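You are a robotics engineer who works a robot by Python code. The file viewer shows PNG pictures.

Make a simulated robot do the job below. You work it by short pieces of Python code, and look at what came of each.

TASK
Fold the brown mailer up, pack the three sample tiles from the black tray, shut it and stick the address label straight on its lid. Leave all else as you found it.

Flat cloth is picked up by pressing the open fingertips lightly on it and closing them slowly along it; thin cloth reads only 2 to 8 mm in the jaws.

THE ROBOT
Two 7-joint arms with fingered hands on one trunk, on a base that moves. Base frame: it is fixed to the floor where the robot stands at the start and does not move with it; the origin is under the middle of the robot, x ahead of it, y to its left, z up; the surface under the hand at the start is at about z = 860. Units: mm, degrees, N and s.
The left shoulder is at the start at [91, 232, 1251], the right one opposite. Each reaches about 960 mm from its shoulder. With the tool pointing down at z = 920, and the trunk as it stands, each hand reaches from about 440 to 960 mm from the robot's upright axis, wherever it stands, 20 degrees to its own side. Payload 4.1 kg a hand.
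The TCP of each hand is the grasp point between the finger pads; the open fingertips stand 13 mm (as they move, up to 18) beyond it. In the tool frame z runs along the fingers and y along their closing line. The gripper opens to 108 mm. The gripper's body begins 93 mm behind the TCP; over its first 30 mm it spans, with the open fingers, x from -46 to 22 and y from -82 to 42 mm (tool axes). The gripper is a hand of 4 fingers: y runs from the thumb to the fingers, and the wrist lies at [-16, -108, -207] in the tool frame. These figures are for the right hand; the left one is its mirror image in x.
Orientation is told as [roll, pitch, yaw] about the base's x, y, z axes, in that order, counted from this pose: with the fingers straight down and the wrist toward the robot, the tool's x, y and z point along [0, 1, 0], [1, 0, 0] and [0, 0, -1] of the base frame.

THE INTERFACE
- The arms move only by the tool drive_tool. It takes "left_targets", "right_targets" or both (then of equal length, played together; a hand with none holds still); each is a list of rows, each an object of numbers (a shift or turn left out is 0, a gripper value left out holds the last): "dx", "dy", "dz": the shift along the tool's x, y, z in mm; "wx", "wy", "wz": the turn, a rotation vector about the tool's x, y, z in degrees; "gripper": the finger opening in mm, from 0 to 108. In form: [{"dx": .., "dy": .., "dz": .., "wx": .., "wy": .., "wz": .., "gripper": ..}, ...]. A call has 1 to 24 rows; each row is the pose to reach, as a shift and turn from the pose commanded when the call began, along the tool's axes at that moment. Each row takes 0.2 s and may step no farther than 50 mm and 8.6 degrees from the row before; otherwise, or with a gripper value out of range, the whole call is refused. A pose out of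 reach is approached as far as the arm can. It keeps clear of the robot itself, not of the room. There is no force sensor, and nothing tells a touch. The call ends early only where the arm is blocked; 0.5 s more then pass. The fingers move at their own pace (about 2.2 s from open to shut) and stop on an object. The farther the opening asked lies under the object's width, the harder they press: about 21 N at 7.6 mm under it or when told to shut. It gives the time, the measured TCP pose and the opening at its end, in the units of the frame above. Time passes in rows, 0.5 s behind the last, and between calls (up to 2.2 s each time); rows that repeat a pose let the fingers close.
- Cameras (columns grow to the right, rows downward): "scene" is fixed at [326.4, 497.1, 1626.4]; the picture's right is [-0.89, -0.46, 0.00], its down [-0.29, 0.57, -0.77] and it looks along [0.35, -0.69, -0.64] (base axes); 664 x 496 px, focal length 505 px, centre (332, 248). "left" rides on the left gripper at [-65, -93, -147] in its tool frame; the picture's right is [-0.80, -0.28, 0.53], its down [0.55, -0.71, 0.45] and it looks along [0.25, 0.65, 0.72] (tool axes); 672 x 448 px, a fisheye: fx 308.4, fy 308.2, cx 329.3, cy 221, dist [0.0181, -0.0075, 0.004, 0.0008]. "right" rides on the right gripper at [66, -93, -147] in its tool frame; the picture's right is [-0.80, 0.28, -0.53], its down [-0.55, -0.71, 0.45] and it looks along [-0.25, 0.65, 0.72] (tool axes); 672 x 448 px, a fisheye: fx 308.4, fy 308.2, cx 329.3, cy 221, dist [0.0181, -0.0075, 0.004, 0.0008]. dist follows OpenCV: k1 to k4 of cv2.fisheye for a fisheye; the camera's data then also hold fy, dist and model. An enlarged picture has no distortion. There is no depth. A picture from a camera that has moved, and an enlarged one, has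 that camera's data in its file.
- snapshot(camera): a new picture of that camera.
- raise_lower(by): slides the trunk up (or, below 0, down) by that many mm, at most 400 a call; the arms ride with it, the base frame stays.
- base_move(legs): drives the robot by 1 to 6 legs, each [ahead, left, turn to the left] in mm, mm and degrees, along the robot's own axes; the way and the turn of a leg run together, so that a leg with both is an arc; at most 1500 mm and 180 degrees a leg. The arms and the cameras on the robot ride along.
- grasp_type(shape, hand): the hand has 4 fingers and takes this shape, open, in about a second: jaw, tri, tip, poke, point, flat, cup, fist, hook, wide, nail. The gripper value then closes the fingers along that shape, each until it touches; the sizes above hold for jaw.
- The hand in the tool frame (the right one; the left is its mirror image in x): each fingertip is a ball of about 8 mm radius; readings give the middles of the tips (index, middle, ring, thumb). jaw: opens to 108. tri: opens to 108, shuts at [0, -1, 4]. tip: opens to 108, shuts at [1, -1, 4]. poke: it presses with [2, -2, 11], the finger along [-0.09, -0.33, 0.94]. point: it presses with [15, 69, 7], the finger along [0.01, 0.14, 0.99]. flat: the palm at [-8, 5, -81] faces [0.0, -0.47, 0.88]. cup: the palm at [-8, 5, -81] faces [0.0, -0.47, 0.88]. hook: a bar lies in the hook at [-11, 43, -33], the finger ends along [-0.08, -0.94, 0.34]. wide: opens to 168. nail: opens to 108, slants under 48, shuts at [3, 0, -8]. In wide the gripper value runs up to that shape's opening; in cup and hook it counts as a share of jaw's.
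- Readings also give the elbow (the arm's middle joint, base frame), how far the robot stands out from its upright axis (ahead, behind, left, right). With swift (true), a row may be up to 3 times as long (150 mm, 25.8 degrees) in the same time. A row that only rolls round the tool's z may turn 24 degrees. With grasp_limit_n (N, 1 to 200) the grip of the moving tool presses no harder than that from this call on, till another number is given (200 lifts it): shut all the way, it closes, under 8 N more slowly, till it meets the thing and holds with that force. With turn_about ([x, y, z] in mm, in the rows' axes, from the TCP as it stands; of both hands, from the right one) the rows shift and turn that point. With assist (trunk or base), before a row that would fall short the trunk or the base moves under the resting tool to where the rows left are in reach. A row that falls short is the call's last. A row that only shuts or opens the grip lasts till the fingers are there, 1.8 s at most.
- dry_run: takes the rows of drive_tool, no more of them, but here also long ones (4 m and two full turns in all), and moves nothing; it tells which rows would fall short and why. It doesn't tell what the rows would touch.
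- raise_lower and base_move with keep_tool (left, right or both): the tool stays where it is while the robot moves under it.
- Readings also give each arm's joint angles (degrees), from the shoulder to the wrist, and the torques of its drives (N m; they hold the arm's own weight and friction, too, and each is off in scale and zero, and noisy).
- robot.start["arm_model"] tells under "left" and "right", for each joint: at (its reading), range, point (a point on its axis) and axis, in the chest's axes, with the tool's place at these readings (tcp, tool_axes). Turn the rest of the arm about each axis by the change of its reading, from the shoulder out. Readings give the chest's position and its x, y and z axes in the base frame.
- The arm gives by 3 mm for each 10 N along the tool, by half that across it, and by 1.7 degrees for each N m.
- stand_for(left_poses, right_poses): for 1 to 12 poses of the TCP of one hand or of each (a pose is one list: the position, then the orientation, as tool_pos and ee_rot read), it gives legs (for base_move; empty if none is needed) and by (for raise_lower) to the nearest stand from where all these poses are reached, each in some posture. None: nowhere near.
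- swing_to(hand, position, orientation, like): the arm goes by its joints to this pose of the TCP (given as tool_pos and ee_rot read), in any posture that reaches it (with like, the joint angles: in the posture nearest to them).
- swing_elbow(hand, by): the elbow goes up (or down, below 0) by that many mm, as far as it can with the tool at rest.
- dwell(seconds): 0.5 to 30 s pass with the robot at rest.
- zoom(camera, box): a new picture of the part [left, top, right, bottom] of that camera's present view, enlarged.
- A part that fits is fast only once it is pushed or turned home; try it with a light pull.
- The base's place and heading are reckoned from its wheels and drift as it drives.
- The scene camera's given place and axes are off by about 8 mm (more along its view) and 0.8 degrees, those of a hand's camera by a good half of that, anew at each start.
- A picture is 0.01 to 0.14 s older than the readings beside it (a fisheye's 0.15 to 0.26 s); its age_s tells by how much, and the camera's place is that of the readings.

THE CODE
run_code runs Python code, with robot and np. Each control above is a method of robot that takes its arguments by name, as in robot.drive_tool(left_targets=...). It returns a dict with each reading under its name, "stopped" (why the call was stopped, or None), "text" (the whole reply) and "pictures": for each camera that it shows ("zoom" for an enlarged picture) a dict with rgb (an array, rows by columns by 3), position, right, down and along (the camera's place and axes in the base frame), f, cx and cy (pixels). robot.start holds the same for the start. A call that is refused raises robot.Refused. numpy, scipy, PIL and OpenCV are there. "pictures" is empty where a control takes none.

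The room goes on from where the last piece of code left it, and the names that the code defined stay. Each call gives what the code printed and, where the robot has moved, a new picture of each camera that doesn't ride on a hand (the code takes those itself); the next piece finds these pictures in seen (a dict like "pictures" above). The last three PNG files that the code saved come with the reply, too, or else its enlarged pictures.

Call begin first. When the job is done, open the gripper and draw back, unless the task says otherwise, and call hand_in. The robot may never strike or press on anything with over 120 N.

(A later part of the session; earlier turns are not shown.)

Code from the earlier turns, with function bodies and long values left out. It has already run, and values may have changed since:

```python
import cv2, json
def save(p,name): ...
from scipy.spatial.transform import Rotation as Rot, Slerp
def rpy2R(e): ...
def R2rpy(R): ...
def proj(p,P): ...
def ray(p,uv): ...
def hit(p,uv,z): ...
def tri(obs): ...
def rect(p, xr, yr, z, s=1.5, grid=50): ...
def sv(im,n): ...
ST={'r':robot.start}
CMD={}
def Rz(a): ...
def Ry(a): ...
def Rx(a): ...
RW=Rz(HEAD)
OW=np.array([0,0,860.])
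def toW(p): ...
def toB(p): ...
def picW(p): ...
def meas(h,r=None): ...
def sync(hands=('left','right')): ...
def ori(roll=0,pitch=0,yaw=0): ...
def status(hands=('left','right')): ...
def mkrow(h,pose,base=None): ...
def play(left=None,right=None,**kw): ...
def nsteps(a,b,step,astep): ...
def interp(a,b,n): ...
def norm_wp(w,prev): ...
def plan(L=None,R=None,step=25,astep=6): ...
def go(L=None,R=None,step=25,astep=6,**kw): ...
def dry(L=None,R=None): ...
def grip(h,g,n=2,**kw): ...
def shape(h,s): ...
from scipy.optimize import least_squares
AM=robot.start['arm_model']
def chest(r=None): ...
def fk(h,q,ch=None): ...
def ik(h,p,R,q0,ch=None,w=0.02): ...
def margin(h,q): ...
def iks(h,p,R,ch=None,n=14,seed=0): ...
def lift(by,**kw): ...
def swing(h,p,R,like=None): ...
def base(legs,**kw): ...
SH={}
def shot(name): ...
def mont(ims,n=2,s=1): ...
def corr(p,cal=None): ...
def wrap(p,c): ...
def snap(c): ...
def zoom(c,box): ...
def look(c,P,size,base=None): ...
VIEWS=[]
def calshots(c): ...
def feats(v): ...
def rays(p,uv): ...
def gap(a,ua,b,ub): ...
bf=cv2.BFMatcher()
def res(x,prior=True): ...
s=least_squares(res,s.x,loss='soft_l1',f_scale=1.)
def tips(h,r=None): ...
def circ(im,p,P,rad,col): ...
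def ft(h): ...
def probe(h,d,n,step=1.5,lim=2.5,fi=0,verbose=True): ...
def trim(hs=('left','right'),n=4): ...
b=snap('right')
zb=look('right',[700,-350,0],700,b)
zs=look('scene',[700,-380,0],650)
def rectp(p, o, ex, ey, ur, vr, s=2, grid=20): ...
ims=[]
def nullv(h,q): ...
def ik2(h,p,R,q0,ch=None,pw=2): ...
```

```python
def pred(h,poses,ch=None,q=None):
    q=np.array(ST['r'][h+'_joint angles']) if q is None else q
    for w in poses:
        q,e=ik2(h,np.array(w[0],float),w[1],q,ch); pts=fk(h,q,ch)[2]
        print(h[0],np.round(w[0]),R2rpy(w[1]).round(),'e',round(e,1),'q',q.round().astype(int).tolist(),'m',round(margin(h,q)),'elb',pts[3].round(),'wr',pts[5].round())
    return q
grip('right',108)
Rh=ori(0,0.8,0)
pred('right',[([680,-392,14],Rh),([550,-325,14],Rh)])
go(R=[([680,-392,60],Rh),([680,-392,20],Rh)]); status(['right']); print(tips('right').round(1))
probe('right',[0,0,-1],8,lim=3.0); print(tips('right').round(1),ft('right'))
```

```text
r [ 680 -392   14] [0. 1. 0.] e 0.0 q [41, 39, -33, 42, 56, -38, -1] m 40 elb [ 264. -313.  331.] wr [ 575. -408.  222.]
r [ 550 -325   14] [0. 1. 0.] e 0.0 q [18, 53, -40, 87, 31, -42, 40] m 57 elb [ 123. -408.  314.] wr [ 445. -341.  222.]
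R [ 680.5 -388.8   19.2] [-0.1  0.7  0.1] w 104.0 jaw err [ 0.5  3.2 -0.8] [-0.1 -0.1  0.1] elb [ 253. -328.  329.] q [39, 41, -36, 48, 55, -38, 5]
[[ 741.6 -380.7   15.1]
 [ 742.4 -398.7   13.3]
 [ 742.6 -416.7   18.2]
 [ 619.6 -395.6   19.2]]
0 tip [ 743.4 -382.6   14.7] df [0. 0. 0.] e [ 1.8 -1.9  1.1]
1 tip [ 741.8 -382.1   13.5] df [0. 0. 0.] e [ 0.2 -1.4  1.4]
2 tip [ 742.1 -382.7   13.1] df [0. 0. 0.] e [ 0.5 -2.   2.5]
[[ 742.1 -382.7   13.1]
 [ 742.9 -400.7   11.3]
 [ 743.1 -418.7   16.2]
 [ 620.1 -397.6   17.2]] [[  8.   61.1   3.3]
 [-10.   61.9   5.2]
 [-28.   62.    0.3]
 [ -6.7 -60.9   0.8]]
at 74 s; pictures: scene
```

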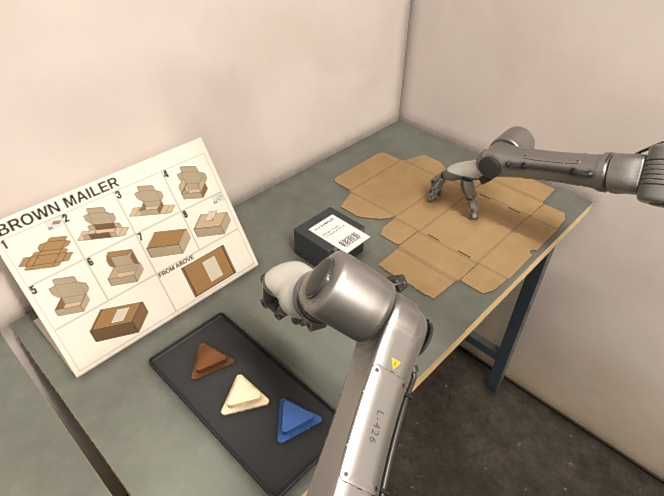

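```python
Rh=ori(0,-1.8,0)
go(R=[([680,-392,14],Rh),([680,-392,11],Rh)],step=3); status(['right']); print(tips('right').round(1),ft('right'))
go(R=[([630,-366,11],Rh)],step=8); status(['right']); print(tips('right').round(1),ft('right'))
def top(xr=(300,1020),yr=(-700,0),z=3,s=1.3,c='scene',size=None):
    P=[np.mean(xr),np.mean(yr),z]; zs=look(c,P,size or 1.15*max(xr[1]-xr[0],yr[1]-yr[0])); return rect(zs,xr,yr,z,s=s)
sv(top(s=1.1),'a.png')
```

```text
R [ 679.3 -390.7   13.4] [-0.4 -1.7  0.2] w 104.0 jaw err [-0.7  1.3  2.4] [-0.4  0.1  0.2] elb [ 245. -329.  326.] q [38, 41, -35, 48, 54, -35, 5]
[[ 740.5 -382.5   11.9]
 [ 741.3 -400.9   11.2]
 [ 741.4 -418.5   15.1]
 [ 618.5 -397.6   10.8]] [[  8.   61.1   3.3]
 [-10.4  61.8   4.1]
 [-28.   62.    0.3]
 [ -6.7 -60.9   0.8]]
R [ 630.  -365.2   14.5] [-0.4 -1.4  0.3] w 99.5 jaw err [0.  0.8 3.5] [-0.4  0.4  0.3] elb [ 180. -363.  301.] q [26, 44, -32, 68, 41, -40, 19]
[[ 691.2 -356.9   12.6]
 [ 691.1 -374.9   12.3]
 [ 692.2 -392.9   15.9]
 [ 574.6 -372.1   10.4]] [[  8.   61.1   3.3]
 [-10.   60.9   3.8]
 [-28.   62.    0.3]
 [ -6.6 -55.6   2.8]]
at 77 s; pictures: scene, a.png
```

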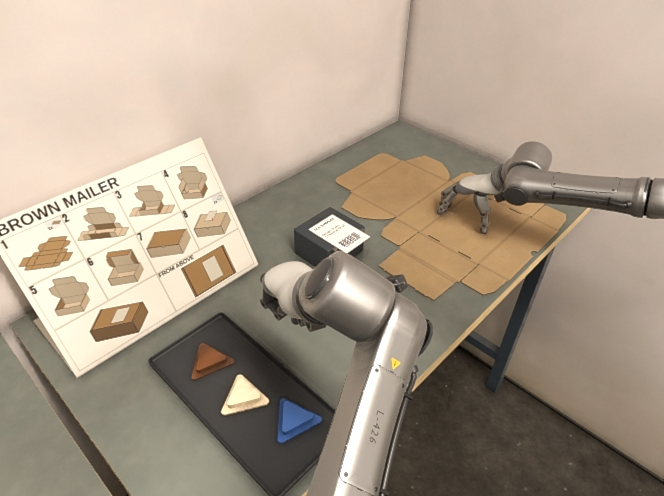

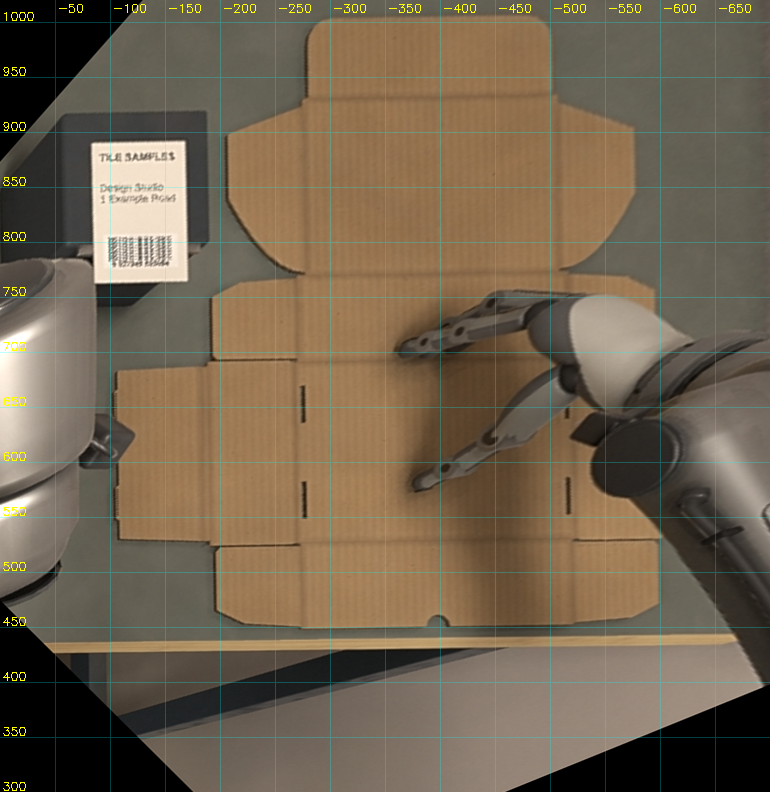

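```python
def at(P,R,t,g=None): return (np.array(P,float)-R@np.array(t,float),R,g)
go(R=[[630,-366,70]]); shape('right','flat'); print(ft('right'))
tm=ft('right')[1]; Rh=ori(0,3,0)
go(R=[at([700,-392,40],Rh,tm),at([700,-392,13],Rh,tm)]); print(tips('right').round(1))
for zz in (9,5,2):
    go(R=[at([700,-392,zz],Rh,tm)]); status(['right']); print(tips('right').round(1)[:,2],ft('right').tolist())
go(R=[at([660,-372,2],Rh,tm)],step=8); status(['right']); print(tips('right').round(1),ft('right').tolist())
sv(top(s=1.1),'a.png')
```

```text
[[ 11.9  98.7 -21.2]
 [-11.1 108.7 -16.9]
 [-35.1 102.5 -22.9]
 [ 12.6  48.4 -25.1]]
[[ 698.8 -365.9   23.3]
 [ 709.8 -389.1   16.3]
 [ 699.9 -413.5   22.3]
 [ 648.5 -364.2   30. ]]
R [ 591.4 -379.    -1.7] [-0.2  3.1  0.2] w 0.1 flat err [0.8 1.9 0.5] [-0.2  0.1  0.2] elb [ 161. -378.  301.] q [24, 47, -33, 71, 44, -43, 19]
[19.  12.8 18.8 26.4] [[13.2, 104.6, -26.4], [-11.1, 115.3, -20.7], [-35.5, 104.9, -26.1], [14.0, 53.4, -31.1]]
R [ 592.  -379.    -4.2] [-0.2  3.1  0.2] w 0.1 flat err [1.4 1.9 2. ] [-0.2  0.1  0.2] elb [ 161. -378.  303.] q [24, 47, -33, 70, 44, -42, 19]
[16.5 10.3 16.3 23.9] [[13.2, 104.6, -26.4], [-11.1, 115.3, -20.7], [-35.5, 104.9, -26.1], [14.0, 53.4, -31.1]]
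R [ 592.5 -379.5   -6.2] [-0.3  2.8  0.2] w 0.1 flat err [1.9 1.4 3. ] [-0.3 -0.2  0.2] elb [ 163. -377.  302.] q [23, 47, -33, 70, 43, -42, 18]
[15.   9.3 14.9 22.2] [[13.2, 104.6, -26.4], [-11.0, 115.4, -21.1], [-35.5, 104.9, -26.1], [14.0, 53.4, -31.1]]
R [ 551.9 -359.7   -6.9] [-0.3  2.7  0.1] w 0.1 flat err [1.4 1.2 2.3] [-0.3 -0.3  0.1] elb [ 121. -392.  291.] q [16, 48, -30, 81, 37, -44, 25]
[[ 657.6 -346.2   14.5]
 [ 668.2 -370.2    8.2]
 [ 658.  -394.9   14.4]
 [ 606.7 -345.5   21.6]] [[13.2, 104.6, -26.4], [-10.8, 115.4, -20.5], [-35.5, 104.9, -26.1], [14.0, 53.4, -31.1]]
at 85 s; pictures: scene, a.png
```

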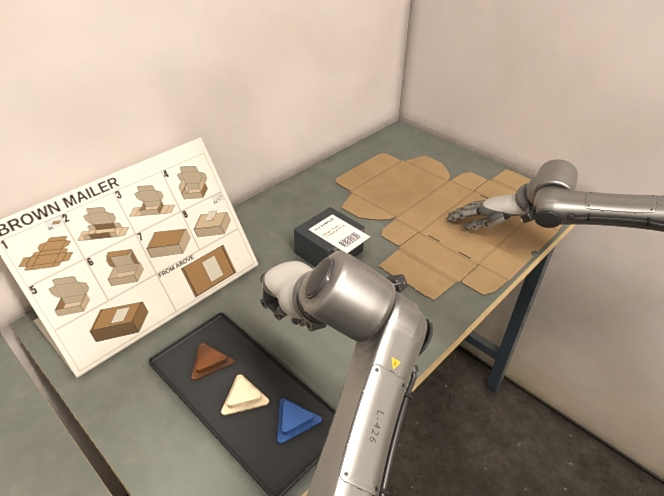

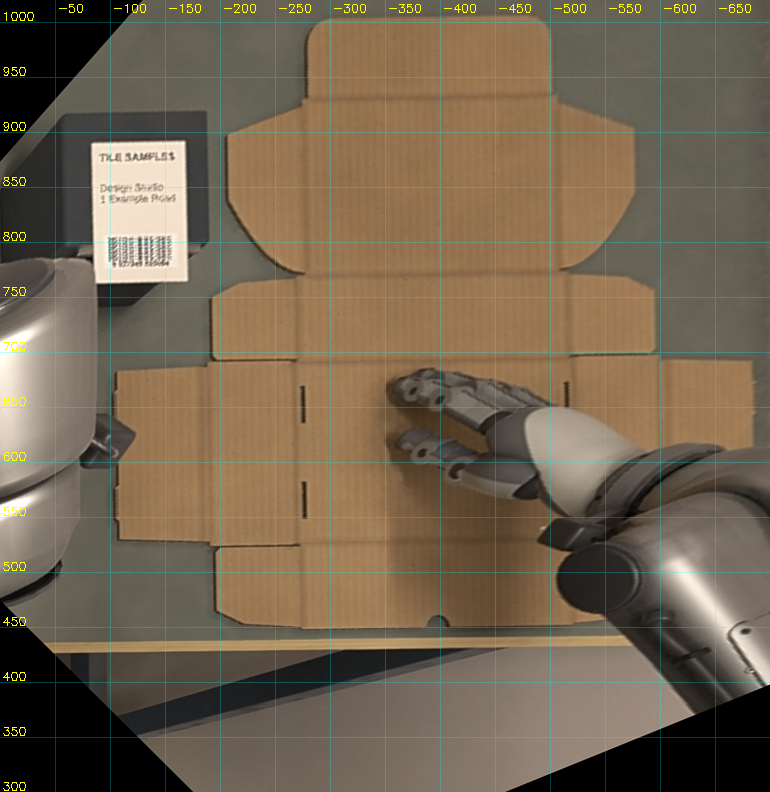

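```python
def jac(h,P=None):
    q=np.array(ST['r'][h+'_joint angles'],float);p,R,_=fk(h,q);t=np.zeros(3) if P is None else R.T@(P-p);J=np.zeros((3,7))
    for i in range(7):
        d=q.copy();d[i]+=.01;p2,R2,_=fk(h,d);J[:,i]=(p2+R2@t-p-R@t)/np.radians(.01)/1000
    return J
def tq(h): return np.array(ST['r'][h+'_joint torques'])
tm=ft('right')[1]; P0=np.array([670,-372,0.])
go(R=[at(P0+[0,0,20],Rh,tm)])
T0=None
for zz in (14,11,8,5,2,-1,-4):
    go(R=[at(P0+[0,0,zz],Rh,tm)]); 
    if T0 is None: T0=tq('right')
    F=np.linalg.lstsq(jac('right',tips('right')[1]).T,-(tq('right')-T0),rcond=None)[0]
    print(zz,(meas('right')[0]-CMD['right'][0]).round(1),tips('right').round(1)[:,2],ft('right')[1],'F',F.round(1),tq('right'))
go(R=[at(P0+[-35,18,-4],Rh,tm)],step=6); status(['right']); print(tips('right').round(1),ft('right').tolist())
sv(top(s=1.1),'a.png')
```

```text
14 [1.5 0.3 0.7] [20.8 15.3 20.6 28.3] [-10.8 114.9 -21.4] F [0. 0. 0.] [14.99 15.5   7.74  5.2  -1.3   0.89  0.09]
11 [ 1.6 -0.9  0.4] [17.6 12.2 17.6 25.1] [-10.8 114.9 -21.4] F [-0.4  0.1  0.4] [15.01 15.52  7.52  5.1  -1.31  0.89  0.11]
8 [ 0.9 -1.   1.2] [15.6 10.2 15.5 23. ] [-10.8 114.9 -21.4] F [-0.5 -0.2  1. ] [14.76 15.07  7.3   5.11 -1.21  0.83  0.09]
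5 [-0.2  1.   2.4] [14.4  9.8 14.3 21.5] [-12.  116.2 -22.3] F [-1.6 -0.3  2.7] [14.27 14.48  6.83  4.74 -1.01  0.67  0.09]
2 [0.1 0.2 2.5] [12.   8.4 12.  18.9] [-10.1 116.6 -23.2] F [-5.6  0.6  7.1] [13.64 13.71  6.1   3.51 -0.88  0.36  0.11]
-1 [1.1 0.3 3.2] [11.   8.1 11.1 17.2] [-11.7 116.9 -23.7] F [-3.2 -0.1  7.4] [12.03 13.08  5.41  3.39 -0.63  0.03  0.1 ]
-4 [2.6 0.1 5.8] [11.7  8.9 11.7 17.4] [-12.2 115.4 -23.6] F [-0.5 -0.4  8.6] [ 9.71 12.59  4.08  2.8  -0.25 -0.5   0.08]
R [ 523.7 -343.4  -11.6] [-0.4  1.2 -0.1] w 0.1 flat err [ 5.  -0.2  6.8] [-0.4 -1.8 -0.1] elb [  87. -388.  273.] q [10, 47, -28, 87, 30, -44, 30]
[[ 628.5 -329.7   12.8]
 [ 638.9 -354.7    8.3]
 [ 629.1 -378.9   12.5]
 [ 577.8 -329.3   18.3]] [[13.7, 104.2, -26.7], [-11.3, 114.8, -22.2], [-35.5, 104.9, -26.1], [14.0, 53.4, -31.1]]
at 91 s; pictures: scene, a.png
```

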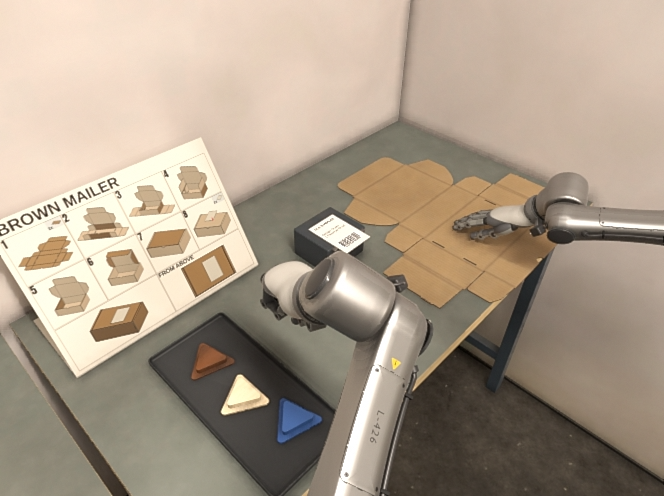

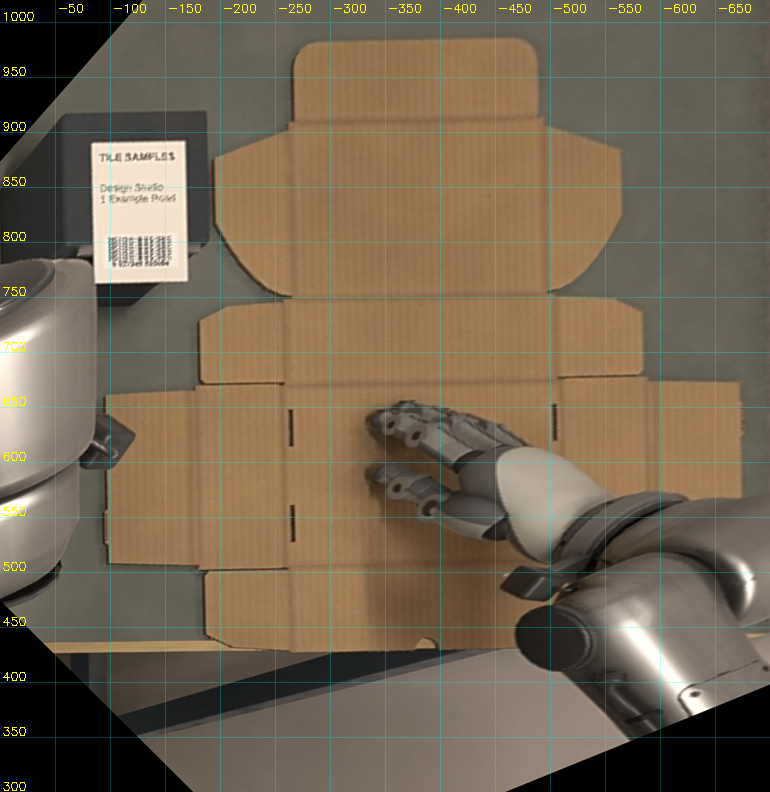

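```python
p=CMD['right'][0]
go(R=[p+[0,0,-2],p+[-60,30,-2]],step=6); status(['right']); a=top(s=.8)
go(R=[p+[-95,48,-2]],step=6); status(['right']); sv(mont([a,top(s=.8)]),'a.png')
```

```text
R [ 462.3 -315.   -12.8] [-0.4  0.5 -0.2] w 0.1 flat err [ 3.6 -1.8  7.6] [-0.4 -2.5 -0.2] elb [  29. -394.  265.] q [1, 47, -27, 98, 21, -46, 36]
R [ 427.2 -294.2  -13.1] [-0.6  0.2 -0.2] w 0.1 flat err [3.5 1.  7.3] [-0.6 -2.8 -0.2] elb [  -6. -388.  259.] q [-4, 46, -26, 104, 16, -48, 39]
at 96 s; pictures: scene, a.png
```

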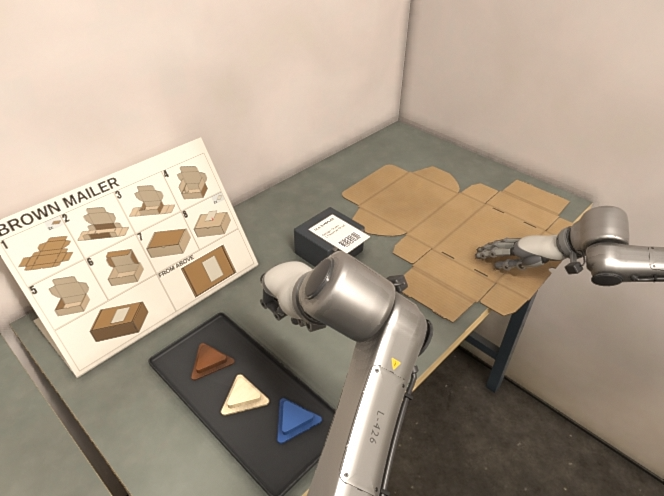

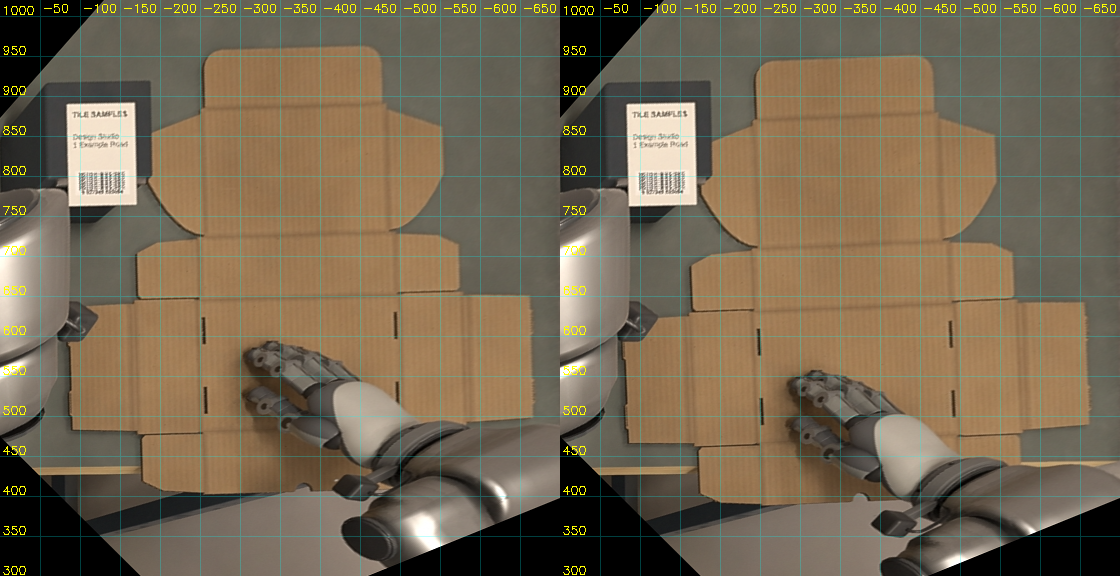

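```python
p=CMD['right'][0]; go(R=[p+[0,0,30],p+[60,-60,220]],step=20)
slots0=np.array([[655,-271],[567,-272.5],[660,-512],[571.5,-513.5]])
def blob(v,c,z=2,r=30):
    v=corr(v); H,Wd=v['rgb'].shape[:2]; uv=proj(v,[[c[0]+a,c[1]+b,z] for a in(-22,22) for b in(-9,9)])
    if uv.min()<2 or uv[:,0].max()>Wd-2 or uv[:,1].max()>H-2: return None
    im=rect(v,(c[0]-r,c[0]+r),(c[1]-16,c[1]+16),z,s=3,grid=0).astype(float)[...,0]
    m=(im<0.72*np.median(im)).astype(np.uint8); n,lab,st,ce=cv2.connectedComponentsWithStats(m)
    if n<2: return None
    k=1+np.argmax(st[1:,4])
    if not(85<st[k,3]<120 and st[k,2]<24): return None
    return np.array([c[0]+r-ce[k,1]/3,c[1]+16-ce[k,0]/3,z])
SO=[]
for i,v in enumerate(VIEWS):
    if v['nm']!='blank': continue
    for k,c in enumerate(slots0):
        X=blob(v,c)
        if X is not None: SO.append((i,k,proj(corr(v),X)[0])); print(i,v['cam'],k,X.round(1))
def res2(y):
    x=y[:18]; cal={'left':x[:6],'right':x[6:12],'scene':x[12:]}; S=y[18:].reshape(4,2)
    r=[(hit(corr(VIEWS[i],cal),uv,2)[:2]-S[k])/1.2 for i,k,uv in SO]
    return np.concatenate([res(x)]+r)
s2=least_squares(res2,np.r_[s.x,slots0.ravel()],loss='soft_l1'); print(s2.x[:18].reshape(3,6).round(2),s2.x[18:].reshape(4,2).round(1))
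print((res2(s2.x)[-2*len(SO):]*1.2).round(1))
CAL={'left':s2.x[:6],'right':s2.x[6:12],'scene':s2.x[12:18]}
```

```text
2 scene 0 [ 656.3 -277.9    2. ]
2 scene 1 [ 569.6 -279.6    2. ]
2 scene 2 [ 661.  -518.1    2. ]
2 scene 3 [ 573.9 -519.7    2. ]
5 left 0 [ 653.8 -282.2    2. ]
5 left 1 [ 565.7 -284.1    2. ]
5 left 2 [ 658.1 -525.3    2. ]
8 right 1 [ 566.3 -275.3    2. ]
8 right 2 [ 657.5 -515.     2. ]
13 right 0 [ 653.7 -274.1    2. ]
13 right 1 [ 566.5 -275.5    2. ]
13 right 2 [ 657.5 -515.4    2. ]
17 right 0 [ 653.3 -274.8    2. ]
17 right 1 [ 565.7 -276.2    2. ]
17 right 2 [ 656.9 -517.3    2. ]
17 right 3 [ 569.3 -518.7    2. ]
24 scene 0 [ 656.2 -277.9    2. ]
24 scene 1 [ 569.5 -279.6    2. ]
24 scene 2 [ 660.9 -518.     2. ]
24 scene 3 [ 574.  -519.7    2. ]
25 right 0 [ 654.  -270.6    2. ]
25 right 1 [ 566.7 -272.1    2. ]
25 right 3 [ 570.5 -514.4    2. ]
[[ 1.11 -0.57 -6.29  0.46 -0.12 -0.11]
 [ 0.51  2.17 -6.08  0.33 -0.12  0.32]
 [ 4.79  3.25 10.19  0.33  1.25  0.58]] [[ 651.9 -274.8]
 [ 565.2 -276. ]
 [ 655.6 -514.6]
 [ 568.8 -515.6]]
[ 0.  -0.1  0.4 -0.1 -0.   0.1  0.  -0.  -0.2 -2.  -0.5 -2.9  0.2 -1.1
 -0.4  0.8 -0.1  1.4  0.2  0.1  0.5 -0.1  0.4  0.5 -0.2 -0.  -0.5 -0.3
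 -0.3 -1.1 -0.5 -1.5 -0.  -0.1  0.3 -0.1 -0.1  0.2  0.1  0.   0.2  3.1
  0.1  2.8  0.3  1.6]
at 99 s; pictures: scene
```

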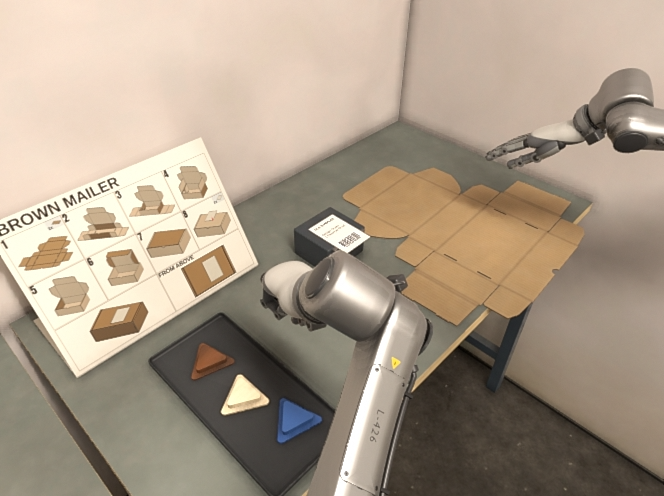

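```python
SL=np.array([[43.4,119.8],[-43.4,119.8],[43.4,-119.8],[-43.4,-119.8]])
def fitpose(A,Bp):
    a=A-A.mean(0);b=Bp-Bp.mean(0); th=np.arctan2((a[:,0]*b[:,1]-a[:,1]*b[:,0]).sum(),(a*b).sum()); R2=Rz(np.degrees(th))[:2,:2]
    return np.r_[Bp.mean(0)-R2@A.mean(0),np.degrees(th)]
zs=look('scene',[555,-365,0],330)
g=np.array([553,-366,2.5]); X=[blob(zs,g[:2]+Rz(g[2])[:2,:2]@c) for c in SL]; print(X)
BP=fitpose(SL,np.array(X)[:,:2]); print(BP)
Rb=Rz(BP[2]); o=np.r_[BP[:2],2]
z1=look('scene',o+Rb@[0,150,0],400); z2=look('scene',o+Rb@[270,80,0],400)
sv(rectp(z1,o,Rb[:,1],Rb[:,0],(310,-20),(175,-175),s=3,grid=20),'a.png')
sv(rectp(z2,o,Rb[:,1],Rb[:,0],(220,-200),(410,140),s=2.6,grid=20),'b.png')
z3=look('scene',o+Rb@[-43,288,0],80); save(z3,'c.png')
```

```text
[array([ 580.4488045 , -243.43427498,    2.        ]), array([ 493.96414464, -247.36990062,    2.        ]), array([ 591.78330815, -482.70741879,    2.        ]), array([ 505.04553574, -486.67371485,    2.        ])]
[ 542.81044826 -365.04632731    2.67360145]
at 99 s; pictures: a.png, b.png, c.png
```

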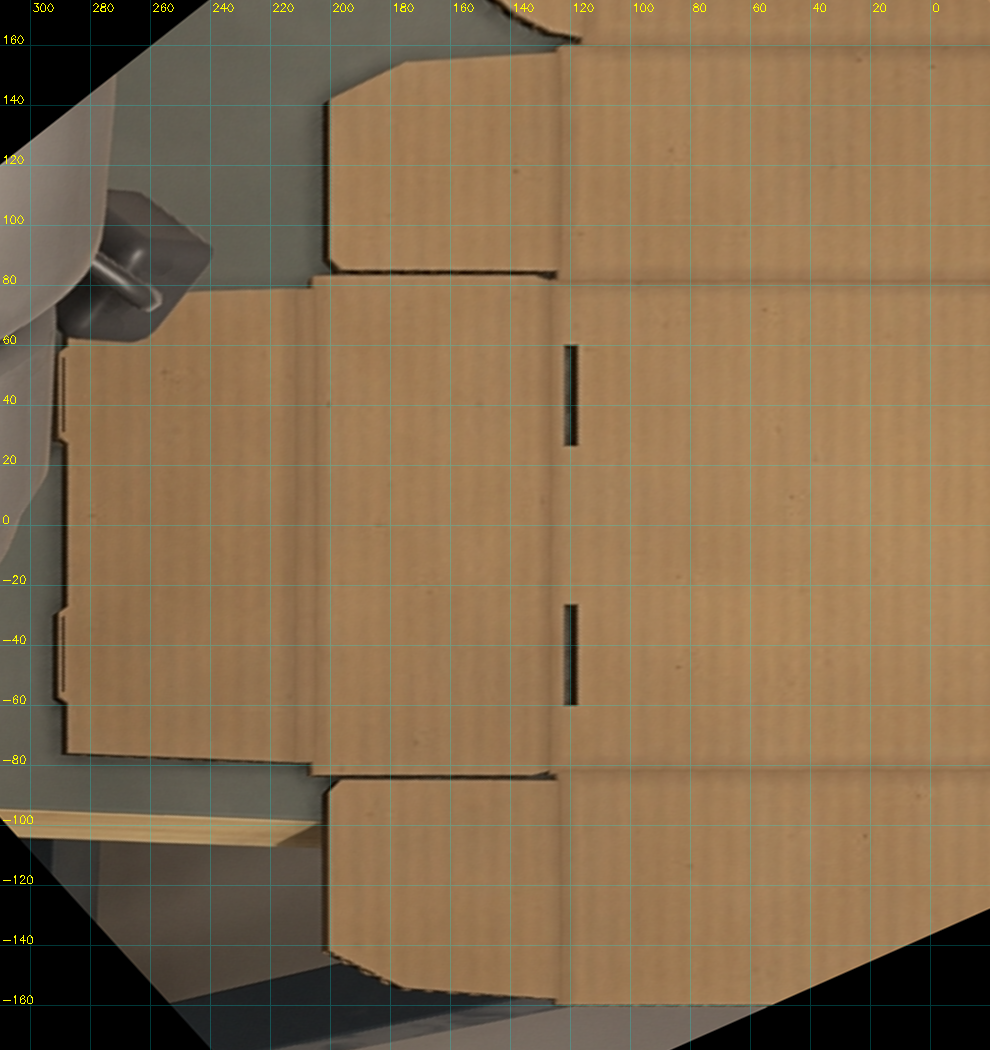

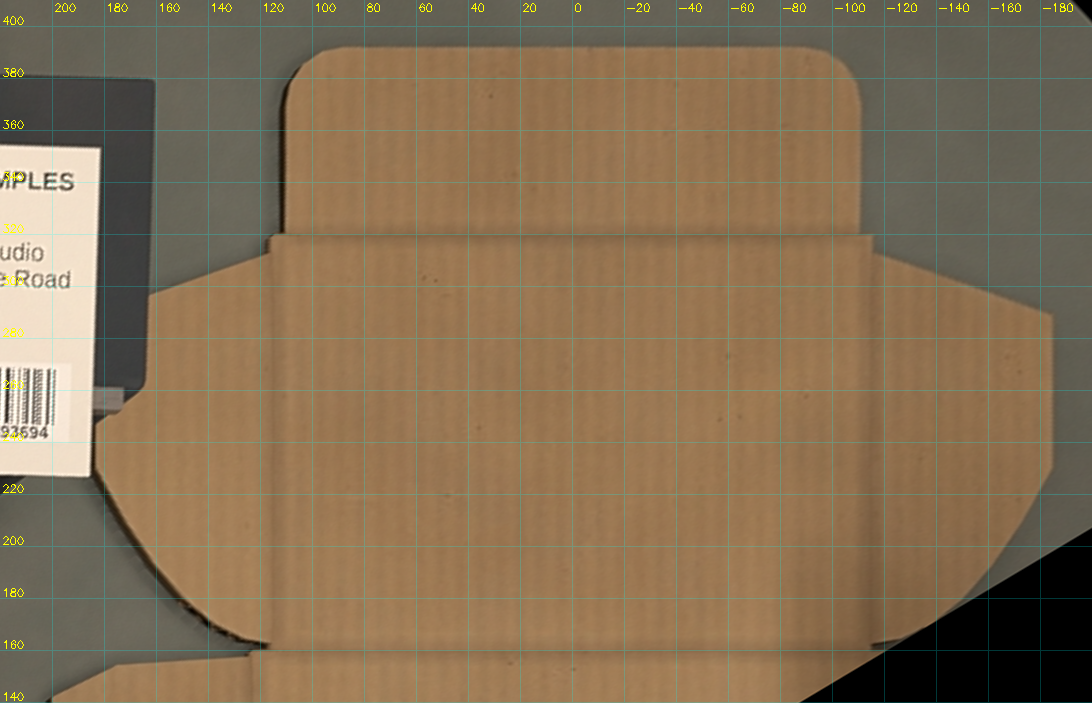

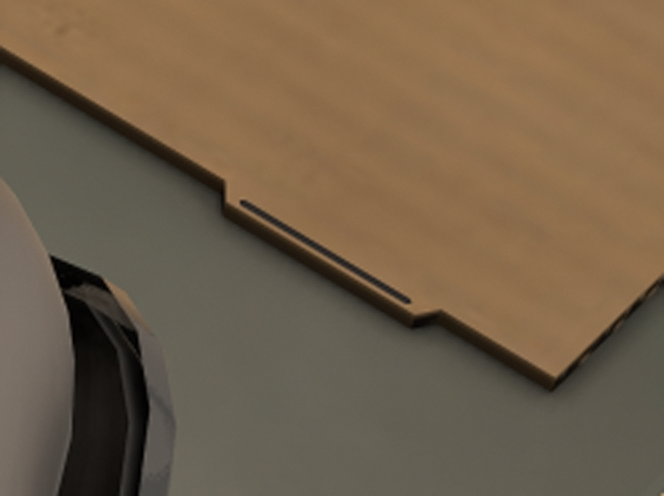

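```python
def mir(poly,sx=1,sy=1): return [(x*sx,y*sy) for x,y in poly]
def sym(half): return half+mir(half[::-1],1,-1)
ear=[(85,123.5),(85,197),(89,200),(141.5,200),(154,175),(158,123.5)]
dust=[(162,115.5),(166,135),(180,152),(200,167),(230,184.5),(289,184.5),(313,115.5)]
PAN={'base':(None,None,None,sym([(-81.3,126),(81.3,126)])),
 'F':('base',(-81.3,0),(-1,0),sym([(-81.3,124.3),(-160,124.3),(-160,10),(-150,0)])),
 'B':('base',(81.3,0),(1,0),sym([(81.3,124.3),(159.7,124.3)])),
 'lid':('B',(159.7,0),(1,0),sym([(159.7,115.5),(319.5,115.5)])),
 'tuck':('lid',(319.5,0),(1,0),sym([(319.5,111),(368,111),(385,104),(392,87)]))}
for nm,sg in(('L',1),('R',-1)):
    PAN['eF'+nm]=('F',(0,123.5*sg),(0,sg),mir(ear,-1,sg)); PAN['eB'+nm]=('B',(0,123.5*sg),(0,sg),mir(ear,1,sg))
    PAN['o'+nm]=('base',(0,126*sg),(0,sg),mir([(-83,126),(-83,205.7),(83,205.7),(83,126)],1,sg))
    PAN['s'+nm]=('o'+nm,(0,205.7*sg),(0,sg),mir([(-79,205.7),(-79,211.5),(79,211.5),(79,205.7)],1,sg))
    PAN['i'+nm]=('s'+nm,(0,211.5*sg),(0,sg),mir([(-78.5,211.5),(-76,287.5),(-60,287.5),(-58,290.5),(-29,290.5),(-27,287.5),(27,287.5),(29,290.5),(58,290.5),(60,287.5),(76,287.5),(78.5,211.5)],1,sg))
    PAN['d'+nm]=('lid',(0,115.5*sg),(0,sg),mir(dust,1,sg))
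BOX={k:0. for k in PAN if k!='base'}; BOX.update(x=BP[0],y=BP[1],yaw=BP[2],z=1.)
def ptf(k,B):
    if k=='base': return Rz(B['yaw']),np.array([B['x'],B['y'],B['z']])
    par,h,d,_=PAN[k]; R,t=ptf(par,B); h=np.r_[h,0.]; ax=np.cross(np.r_[d,0.],[0,0,1.]); Ri=Rot.from_rotvec(ax*np.radians(B[k])).as_matrix()
    return R@Ri,t+R@(h-Ri@h)
def bp(k,X,Y,Z=0,**kw):
    B=dict(BOX,**kw); R,t=ptf(k,B); return t+R@np.array([X,Y,Z],float)
def poly(k,B=None,z=0):
    R,t=ptf(k,B or BOX); P=np.array(PAN[k][3],float); return t+np.c_[P,np.full(len(P),z)]@R.T
def line(im,p,a,b,col):
    n=8 if p.get('model')=='fisheye' else 2; P=np.linspace(a,b,n)
    if ((P-p['position'])@p['along']).min()<20: return
    uv=np.clip(proj(p,P),-5000,5000); cv2.polylines(im,[(uv*16).astype(np.int32)],False,col,1,cv2.LINE_AA,4)
def over(p,B=None,only=None,al=.55):
    im=p['rgb'].copy()
    for k in only or PAN:
        P=poly(k,B)
        for i in range(len(P)): line(im,p,P[i-1],P[i],(0,255,255))
    return cv2.addWeighted(im,al,p['rgb'],1-al,0)
def fitclicks(obs,free,apply=True):
    # obs: (picture,(u,v),panel,X,Y)
    def f(x):
        kw=dict(zip(free,x)); return np.concatenate([proj(p,bp(k,X,Y,**kw))[0]-uv for p,uv,k,X,Y in obs]+[1e-3*(x-x0)])
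    x0=np.array([BOX[k] for k in free],float); s=least_squares(f,x0)
    print({k:round(float(v),1) for k,v in zip(free,s.x)},'res px',s.fun[:2*len(obs)].round(1))
    if apply: BOX.update(zip(free,map(float,s.x)))
def arcF(th,r=62,Y=70,off=9): return bp('F',-81.3-r,Y,-off,F=th)
tL=np.array([-15.5,71,-2.]); Rl=ori(0,-28,-35); Rr=ori(0,0,10)
for x0,y0,dz in((-130,-10,0),(-160,-10,-60)):
    ch=(np.array([x0,y0,537.+dz]),np.eye(3)); print(x0,y0,dz)
    pred('left',[at(arcF(t),Rl,tL) for t in(-10,60,135)],ch); pred('right',[(bp('base',55,-70,12),Rr),(bp('base',55,-70,150),Rr)],ch)
sv(over(look('scene',[620,-365,0],700)),'a.png')
```

```text
-130 -10 0
l [ 357. -254.  -54.] [  0. -28. -35.] e 0.0 q [19, -6, -68, 53, -65, -29, 96] m 17 elb [ 67. 152. 183.] wr [ 209. -130.   78.]
l [ 378. -253.   15.] [  0. -28. -35.] e 0.0 q [17, -6, -63, 67, -46, -33, 68] m 17 elb [ 57. 155. 179.] wr [ 229. -129.  147.]
l [ 454. -249.   16.] [  0. -28. -35.] e 0.0 q [24, -9, -55, 56, -44, -25, 67] m 14 elb [ 99. 131. 201.] wr [ 305. -125.  148.]
r [ 601. -432.   13.] [ 0.  0. 10.] e 0.0 q [35, 43, -42, 62, 52, -37, 10] m 60 elb [ 169. -468.  319.] wr [ 497. -467.  220.]
r [ 601. -432.  151.] [ 0.  0. 10.] e 0.0 q [37, 55, -41, 82, 54, -50, 20] m 62 elb [ 160. -524.  383.] wr [ 497. -467.  358.]
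-160 -10 -60
l [ 357. -254.  -54.] [  0. -28. -35.] e 0.0 q [18, -7, -62, 64, -48, -31, 71] m 16 elb [ 33. 150. 122.] wr [ 209. -130.   78.]
l [ 378. -253.   15.] [  0. -28. -35.] e 0.0 q [23, -5, -64, 76, -33, -41, 59] m 18 elb [ 65. 162. 132.] wr [ 229. -129.  147.]
l [ 454. -249.   16.] [  0. -28. -35.] e 0.0 q [31, -6, -58, 65, -28, -33, 58] m 17 elb [106. 144. 157.] wr [ 305. -125.  148.]
r [ 601. -432.   13.] [ 0.  0. 10.] e 0.0 q [39, 44, -41, 64, 54, -43, 9] m 62 elb [ 161. -470.  286.] wr [ 497. -467.  220.]
r [ 601. -432.  151.] [ 0.  0. 10.] e 0.0 q [44, 55, -39, 79, 58, -56, 17] m 59 elb [ 158. -515.  348.] wr [ 497. -467.  358.]
at 99 s; pictures: a.png
```

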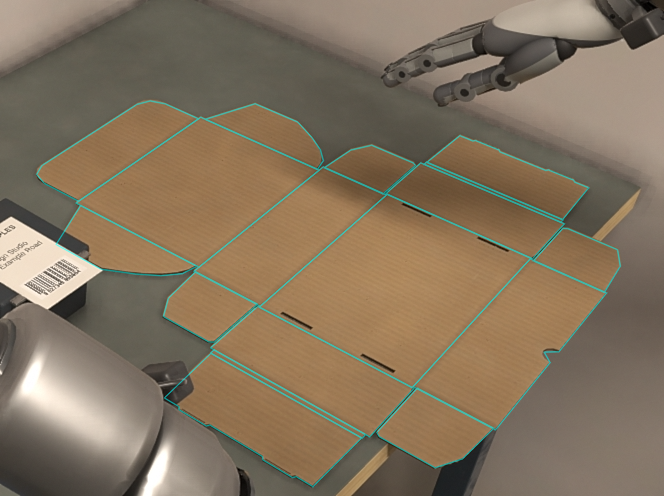

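```python
tR=np.array([15.5,71,-2.])
for x0,y0,dz in((-60,-30,-90),(-20,0,-60)):
    ch=(np.array([x0,y0,537.+dz]),np.eye(3)); print(x0,y0,dz)
    for yw in (0,25): pred('right',[at(arcF(t,Y=-30),ori(0,-28,yw),tR) for t in(-10,60,135)],ch)
    pred('left',[(bp('base',50,105,12),ori(0,-15,-45)),(bp('base',50,105,150),ori(0,-15,-45))],ch)
```

```text
-60 -30 -90
r [ 342. -417.  -54.] [  0. -28.   0.] e 0.0 q [-32, 29, -11, 112, -23, -13, 48] m 32 elb [-178. -434.  152.] wr [ 149. -433.   78.]
r [ 362. -416.   15.] [  0. -28.   0.] e 0.0 q [-30, 40, -14, 121, -23, -25, 58] m 23 elb [-157. -498.  185.] wr [ 170. -432.  147.]
r [ 439. -413.   16.] [  0. -28.   0.] e 0.0 q [-18, 42, -18, 116, -18, -30, 58] m 28 elb [ -78. -516.  167.] wr [ 246. -429.  148.]
r [ 354. -442.  -54.] [ -0. -28.  25.] e 0.0 q [-26, 54, -21, 103, 1, 8, 37] m 40 elb [-111. -566.  236.] wr [ 186. -538.   78.]
r [ 375. -441.   15.] [ -0. -28.  25.] e 0.0 q [-26, 61, -18, 112, -2, 3, 47] m 32 elb [-101. -593.  273.] wr [ 207. -537.  147.]
r [ 451. -437.   16.] [ -0. -28.  25.] e 0.0 q [-12, 63, -26, 106, 4, 0, 46] m 38 elb [ -28. -602.  263.] wr [ 283. -533.  148.]
l [ 588. -258.   13.] [  0. -15. -45.] e 0.0 q [48, 1, -65, 68, 14, -41, 39] m 24 elb [299. 147. 195.] wr [ 487. -135.  185.]
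l [ 588. -258.  151.] [  0. -15. -45.] e 0.0 q [61, 9, -66, 85, 24, -55, 46] m 32 elb [359. 176. 271.] wr [ 487. -135.  323.]
-20 0 -60
r [ 342. -417.  -54.] [  0. -28.   0.] e 0.0 q [-36, 26, -7, 108, -14, -5, 38] m 30 elb [-165. -386.  189.] wr [ 149. -433.   78.]
r [ 362. -416.   15.] [  0. -28.   0.] e 0.0 q [-37, 35, -8, 117, -20, -14, 51] m 27 elb [-158. -438.  218.] wr [ 170. -432.  147.]
r [ 439. -413.   16.] [  0. -28.   0.] e 0.0 q [-25, 39, -13, 113, -18, -20, 54] m 31 elb [ -85. -465.  196.] wr [ 246. -429.  148.]
r [ 354. -442.  -54.] [ -0. -28.  25.] e 0.0 q [-29, 54, -21, 98, 5, 16, 31] m 37 elb [ -91. -533.  272.] wr [ 186. -538.   78.]
r [ 375. -441.   15.] [ -0. -28.  25.] e 0.0 q [-32, 59, -16, 107, -1, 11, 42] m 34 elb [ -91. -553.  305.] wr [ 207. -537.  147.]
r [ 451. -437.   16.] [ -0. -28.  25.] e 0.0 q [-18, 62, -23, 102, 5, 7, 43] m 42 elb [ -22. -566.  291.] wr [ 283. -533.  148.]
l [ 588. -258.   13.] [  0. -15. -45.] e 0.0 q [44, -4, -66, 66, 6, -41, 42] m 19 elb [310. 153. 203.] wr [ 487. -135.  185.]
l [ 588. -258.  151.] [  0. -15. -45.] e 0.0 q [57, 4, -68, 85, 17, -57, 49] m 27 elb [377. 182. 271.] wr [ 487. -135.  323.]
at 99 s; pictures: none, as the robot has not moved
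```

```python
RW0,OW0=RW.copy(),OW.copy()
REF=[corr(v) for v in VIEWS if v['nm']!='blank']
for v in REF: feats(v)
def wrap(p,c):
    R_,O_=(RW0,OW0) if c=='scene' else (RW,OW)
    q=dict(p); q['position']=R_.T@(np.array(p['position'],float)-O_)
    for k in('right','down','along'): q[k]=R_.T@np.array(p[k],float)
    q['cam']=c; q['raw']={k:q[k].copy() for k in('position','right','down','along')}
    q['T']=np.eye(3) if c=='scene' else meas(c)[1]
    return corr(q)
def reloc(cams=('left','right'),apply=True,label=True):
    global RW,OW
    robot.dwell(seconds=.5); PP=[]
    for c in cams:
        b=snap(c)
        for P,sz in ([([800,-50,60],200)] if label else [])+[([930,270,110],380)]:
            a=look(c,P,sz,b)
            if a is None: continue
            ka,da=feats(a)
            if len(ka)<10: continue
            for v in REF:
                if np.linalg.norm(a['position']-v['position'])<40 or len(v['kp'])<10: continue
                m=[x for x,y in bf.knnMatch(da,v['de'],k=2) if x.distance<.75*y.distance]
                if len(m)<10: continue
                ua=ka[[x.queryIdx for x in m]];ub=v['kp'][[x.trainIdx for x in m]]
                Hh,inl=cv2.findHomography(ua,ub,cv2.RANSAC,1.5)
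                if Hh is None or inl.sum()<10: continue
                k=inl.ravel()>0; ua,ub=ua[k],ub[k]; g,X,nn=gap(a,ua,v,ub)
                if abs(g).max()>30 or np.median(X[:,0])<700 or np.median(X[:,2])>330: continue
                PP.append((a,ua[:40],v,ub[:40]))
    c0=np.array([600,-150,0.])
    def mv(a,x):
        q=dict(a);R=Rz(x[2]); q['position']=c0+R@(a['position']-c0)+[x[0],x[1],0]
        for k in('right','down','along'): q[k]=R@a[k]
        return q
    f=lambda x: np.concatenate([gap(mv(a,x),ua,v,ub)[0]/np.sqrt(len(ua))/.6 for a,ua,v,ub in PP]+[x/[10,10,.6]])
    s=least_squares(f,np.zeros(3),loss='soft_l1'); x=s.x
    print('reloc',len(PP),[a['cam'][0] for a,_,_,_ in PP].count('l'),x.round(2),'sd',np.sqrt(np.diag(np.linalg.inv(s.jac.T@s.jac))).round(2),'rms',round(np.sqrt((s.fun**2).sum()/max(1,len(PP)))*.6,2))
    if apply: shiftW(x,c0)
def shiftW(x,c0):
    global RW,OW
    R=Rz(x[2]); t=c0-R@c0+[x[0],x[1],0]
    RW=RW@R.T; OW=OW-RW@t
    for h in CMD: CMD[h]=(R@CMD[h][0]+t,R@CMD[h][1])
def where():
    r=ST['r']; x,y,hd=r['robot x, y, heading']; return np.r_[toW([x,y,860])[:2],hd-np.degrees(np.arctan2(RW[1,0],RW[0,0]))]
def base(legs,**kw):
    ST['r']=robot.base_move(legs=legs,**kw); sync(); print(ST['r']['stopped'],'robot',where().round(1),ST['r']['stands out'])
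def goto(x,y,**kw):
    w=where(); d=Rz(w[2])[:2,:2].T@(np.array([x,y])-w[:2]); base([[float(d[0]),float(d[1]),0]],**kw)
shape('right','point')
go(R=[([520,-200,260],ori(0,-15,10))]); status(); print(ST['r']['stands out'])
goto(-30,0); lift(-70); trim(); status()
reloc()
```

```text
L [558.5 249.2 201.7] [  0.1  -9.9 -10.4] w 0.0 poke err [-1.5 -0.8  1.7] [ 0.1  0.1 -0.4] elb [214. 539. 282.] q [32, 36, -46, 116, 13, -77, 53]
R [ 519.9 -198.1  259. ] [ -0.3 -14.9  10.3] w 103.6 point err [-0.1  1.9 -1. ] [-0.3  0.   0.2] elb [  98. -428.  327.] q [14, 56, -22, 129, 26, -65, 42]
[683.0, 289.0, 502.0, 628.0]
None robot [-36.7   3.3   0.5] [683.0, 289.0, 502.0, 629.0]
None [-834.0, 106.0]
trim left [ 0.5 -1.3 -0.8] [0.02 0.1  0.  ]
trim right [-0.6 -1.3 -1.5] [0.02 0.   0.01]
L [604.  133.5 131.4] [  0.   -9.8 -10.4] w 0.0 poke err [-1.   0.2 -0.6] [-0. -0. -0.] elb [263. 429. 210.] q [32, 36, -46, 116, 13, -77, 53]
R [ 565.2 -315.1  188.7] [ -0.1 -14.9  10.1] w 103.6 point err [-1.1 -0.  -0.9] [-0. -0. -0.] elb [ 142. -545.  260.] q [14, 56, -22, 129, 26, -65, 43]
reloc 26 13 [ 0.11 -0.61  0.12] sd [0.59 0.41 0.06] rms 0.87
at 109 s; pictures: scene, 209_zoom.png, 211_zoom.png, 212_zoom.png
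```

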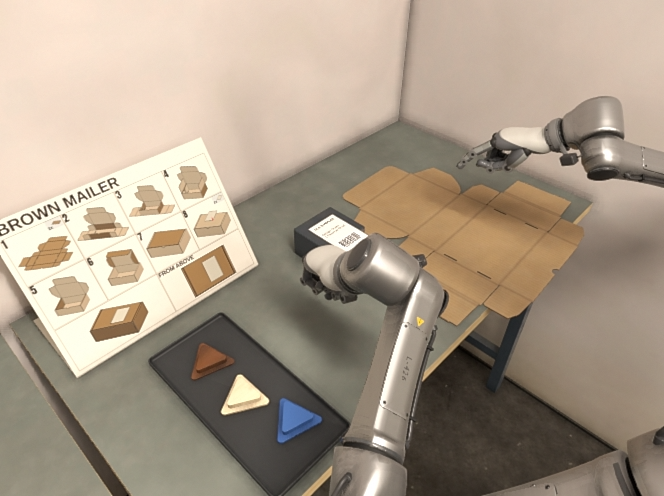

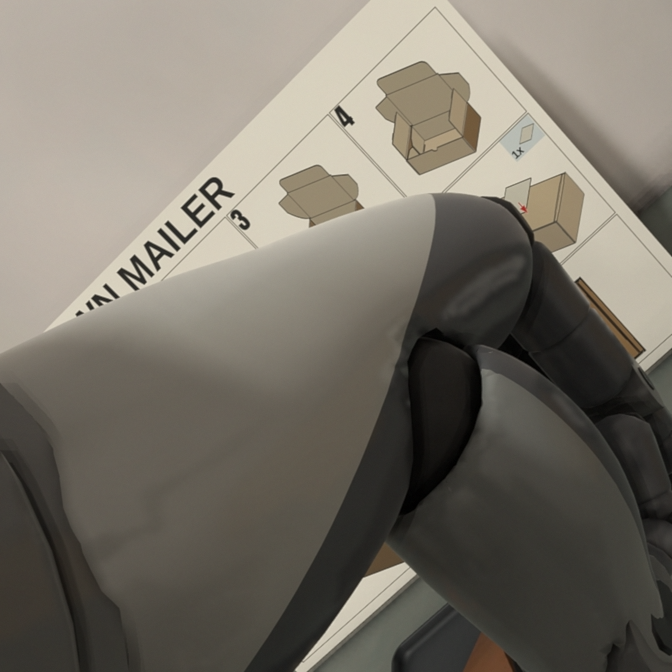

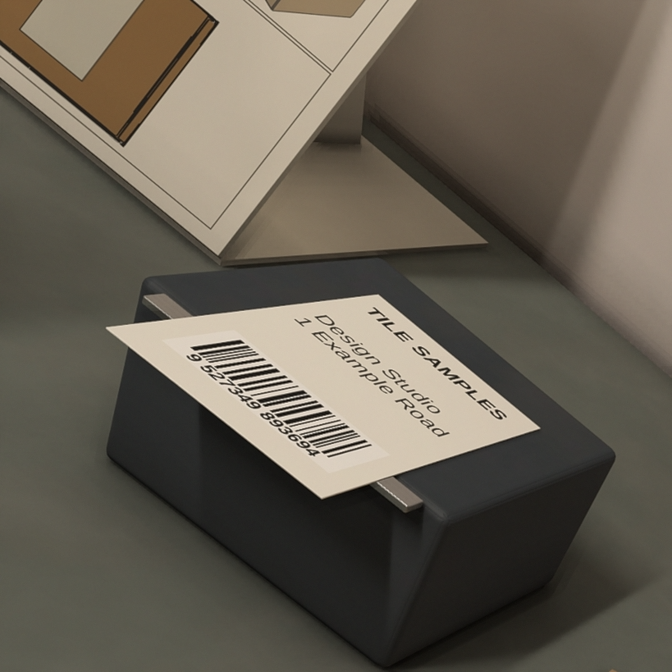

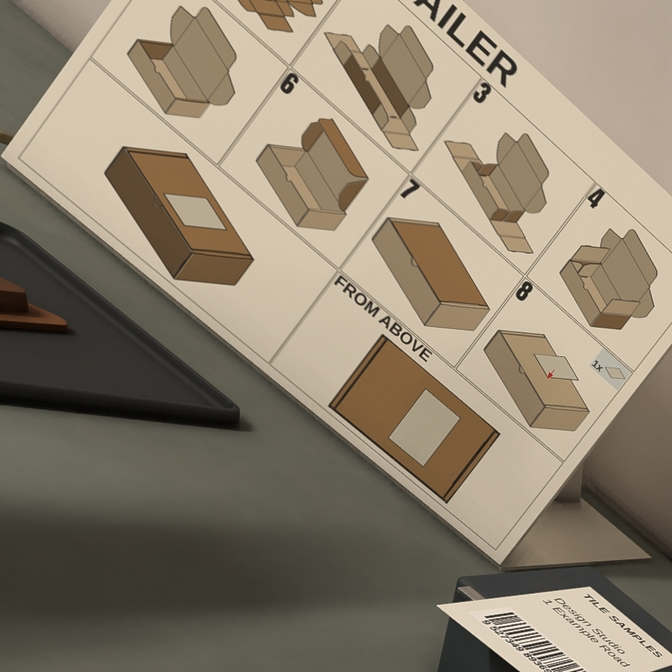

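```python
print(ft('left')[0],ft('right')[0])
tR=ft('right')[0]; tPL=ft('left')[0]; Rr=ori(0,-28,5); Rl=ori(0,-12,-48)
PH=bp('base',52,85,0)
go(R=[at([420,-390,120],Rr,tR),at(arcF(0,Y=-25)+[-50,0,40],Rr,tR),at(arcF(0,Y=-25)+[-50,0,-15],Rr,tR)],step=20); status(['right'])
go(L=[at([560,-60,130],Rl,tPL),at(PH+[0,0,80],Rl,tPL),at(PH+[0,0,18],Rl,tPL)],step=25); status(['left'])
def press(h,d,F=8,n=10,step=2,fi=0,v=True):
    T0=tq(h); d=np.array(d,float)
    for k in range(n):
        go(**{h[0].upper():[CMD[h][0]+d*step]})
        f=np.linalg.lstsq(jac(h,tips(h)[fi]).T,-(tq(h)-T0),rcond=None)[0]
        if v: print(k,'tip',tips(h)[fi].round(1),ft(h)[fi],'F',f.round(1),'e',(meas(h)[0]-CMD[h][0]).round(1))
        if -f@d>F: return True
    return False
press('left',[0,0,-1],F=9,n=10)
go(R=[at(arcF(-14,Y=-25),Rr,tR)],step=10)
sv(over(look('right',bp('F',-120,0),260)),'a.png')
```

```text
[-2.7  0.6  3.2] [15.2 67.6 -0.1]
R [ 293.3 -417.1  -55.8] [  0.3 -27.9   4.8] w 103.6 point err [ 0.5 -0.1 -1. ] [ 0.3  0.1 -0. ] elb [-202. -408.  213.] q [-42, 30, -7, 112, -2, -1, 26]
L [ 589.7 -275.3   21.3] [  0.2 -12.  -48.3] w 0.0 poke err [-2.2 -0.3 -0.7] [ 0.1 -0.1 -0.2] elb [350. 150. 248.] q [56, -1, -77, 65, 19, -39, 49]
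0 tip [ 588.9 -277.8   16.8] [-2.7  0.6  3.2] F [ 1.2 -0.1 -0.6] e [-1.9 -0.1 -0.2]
1 tip [ 588.8 -277.8   12.6] [-2.7  0.6  3.2] F [ 0.3 -0.3 -0.9] e [-2.  -0.1 -2.4]
2 tip [ 588.2 -277.7   11.4] [-2.7  0.6  3.2] F [ 1.5 -1.  -0.6] e [-2.5 -0.  -1.6]
3 tip [ 590.3 -277.5    9.7] [-1.5  1.2  4.2] F [0.3 1.2 4.2] e [-1.9 -0.  -0.4]
4 tip [ 590.1 -277.3   10.6] [-1.5  0.6  3.2] F [-1.2  1.9  5. ] e [-1.6 -0.4  1.6]
5 tip [ 589.5 -277.3   11.3] [-2.   0.1  2.6] F [-0.8  3.2 10. ] e [-1.4 -0.5  3.8]
at 124 s; pictures: scene, a.png
```

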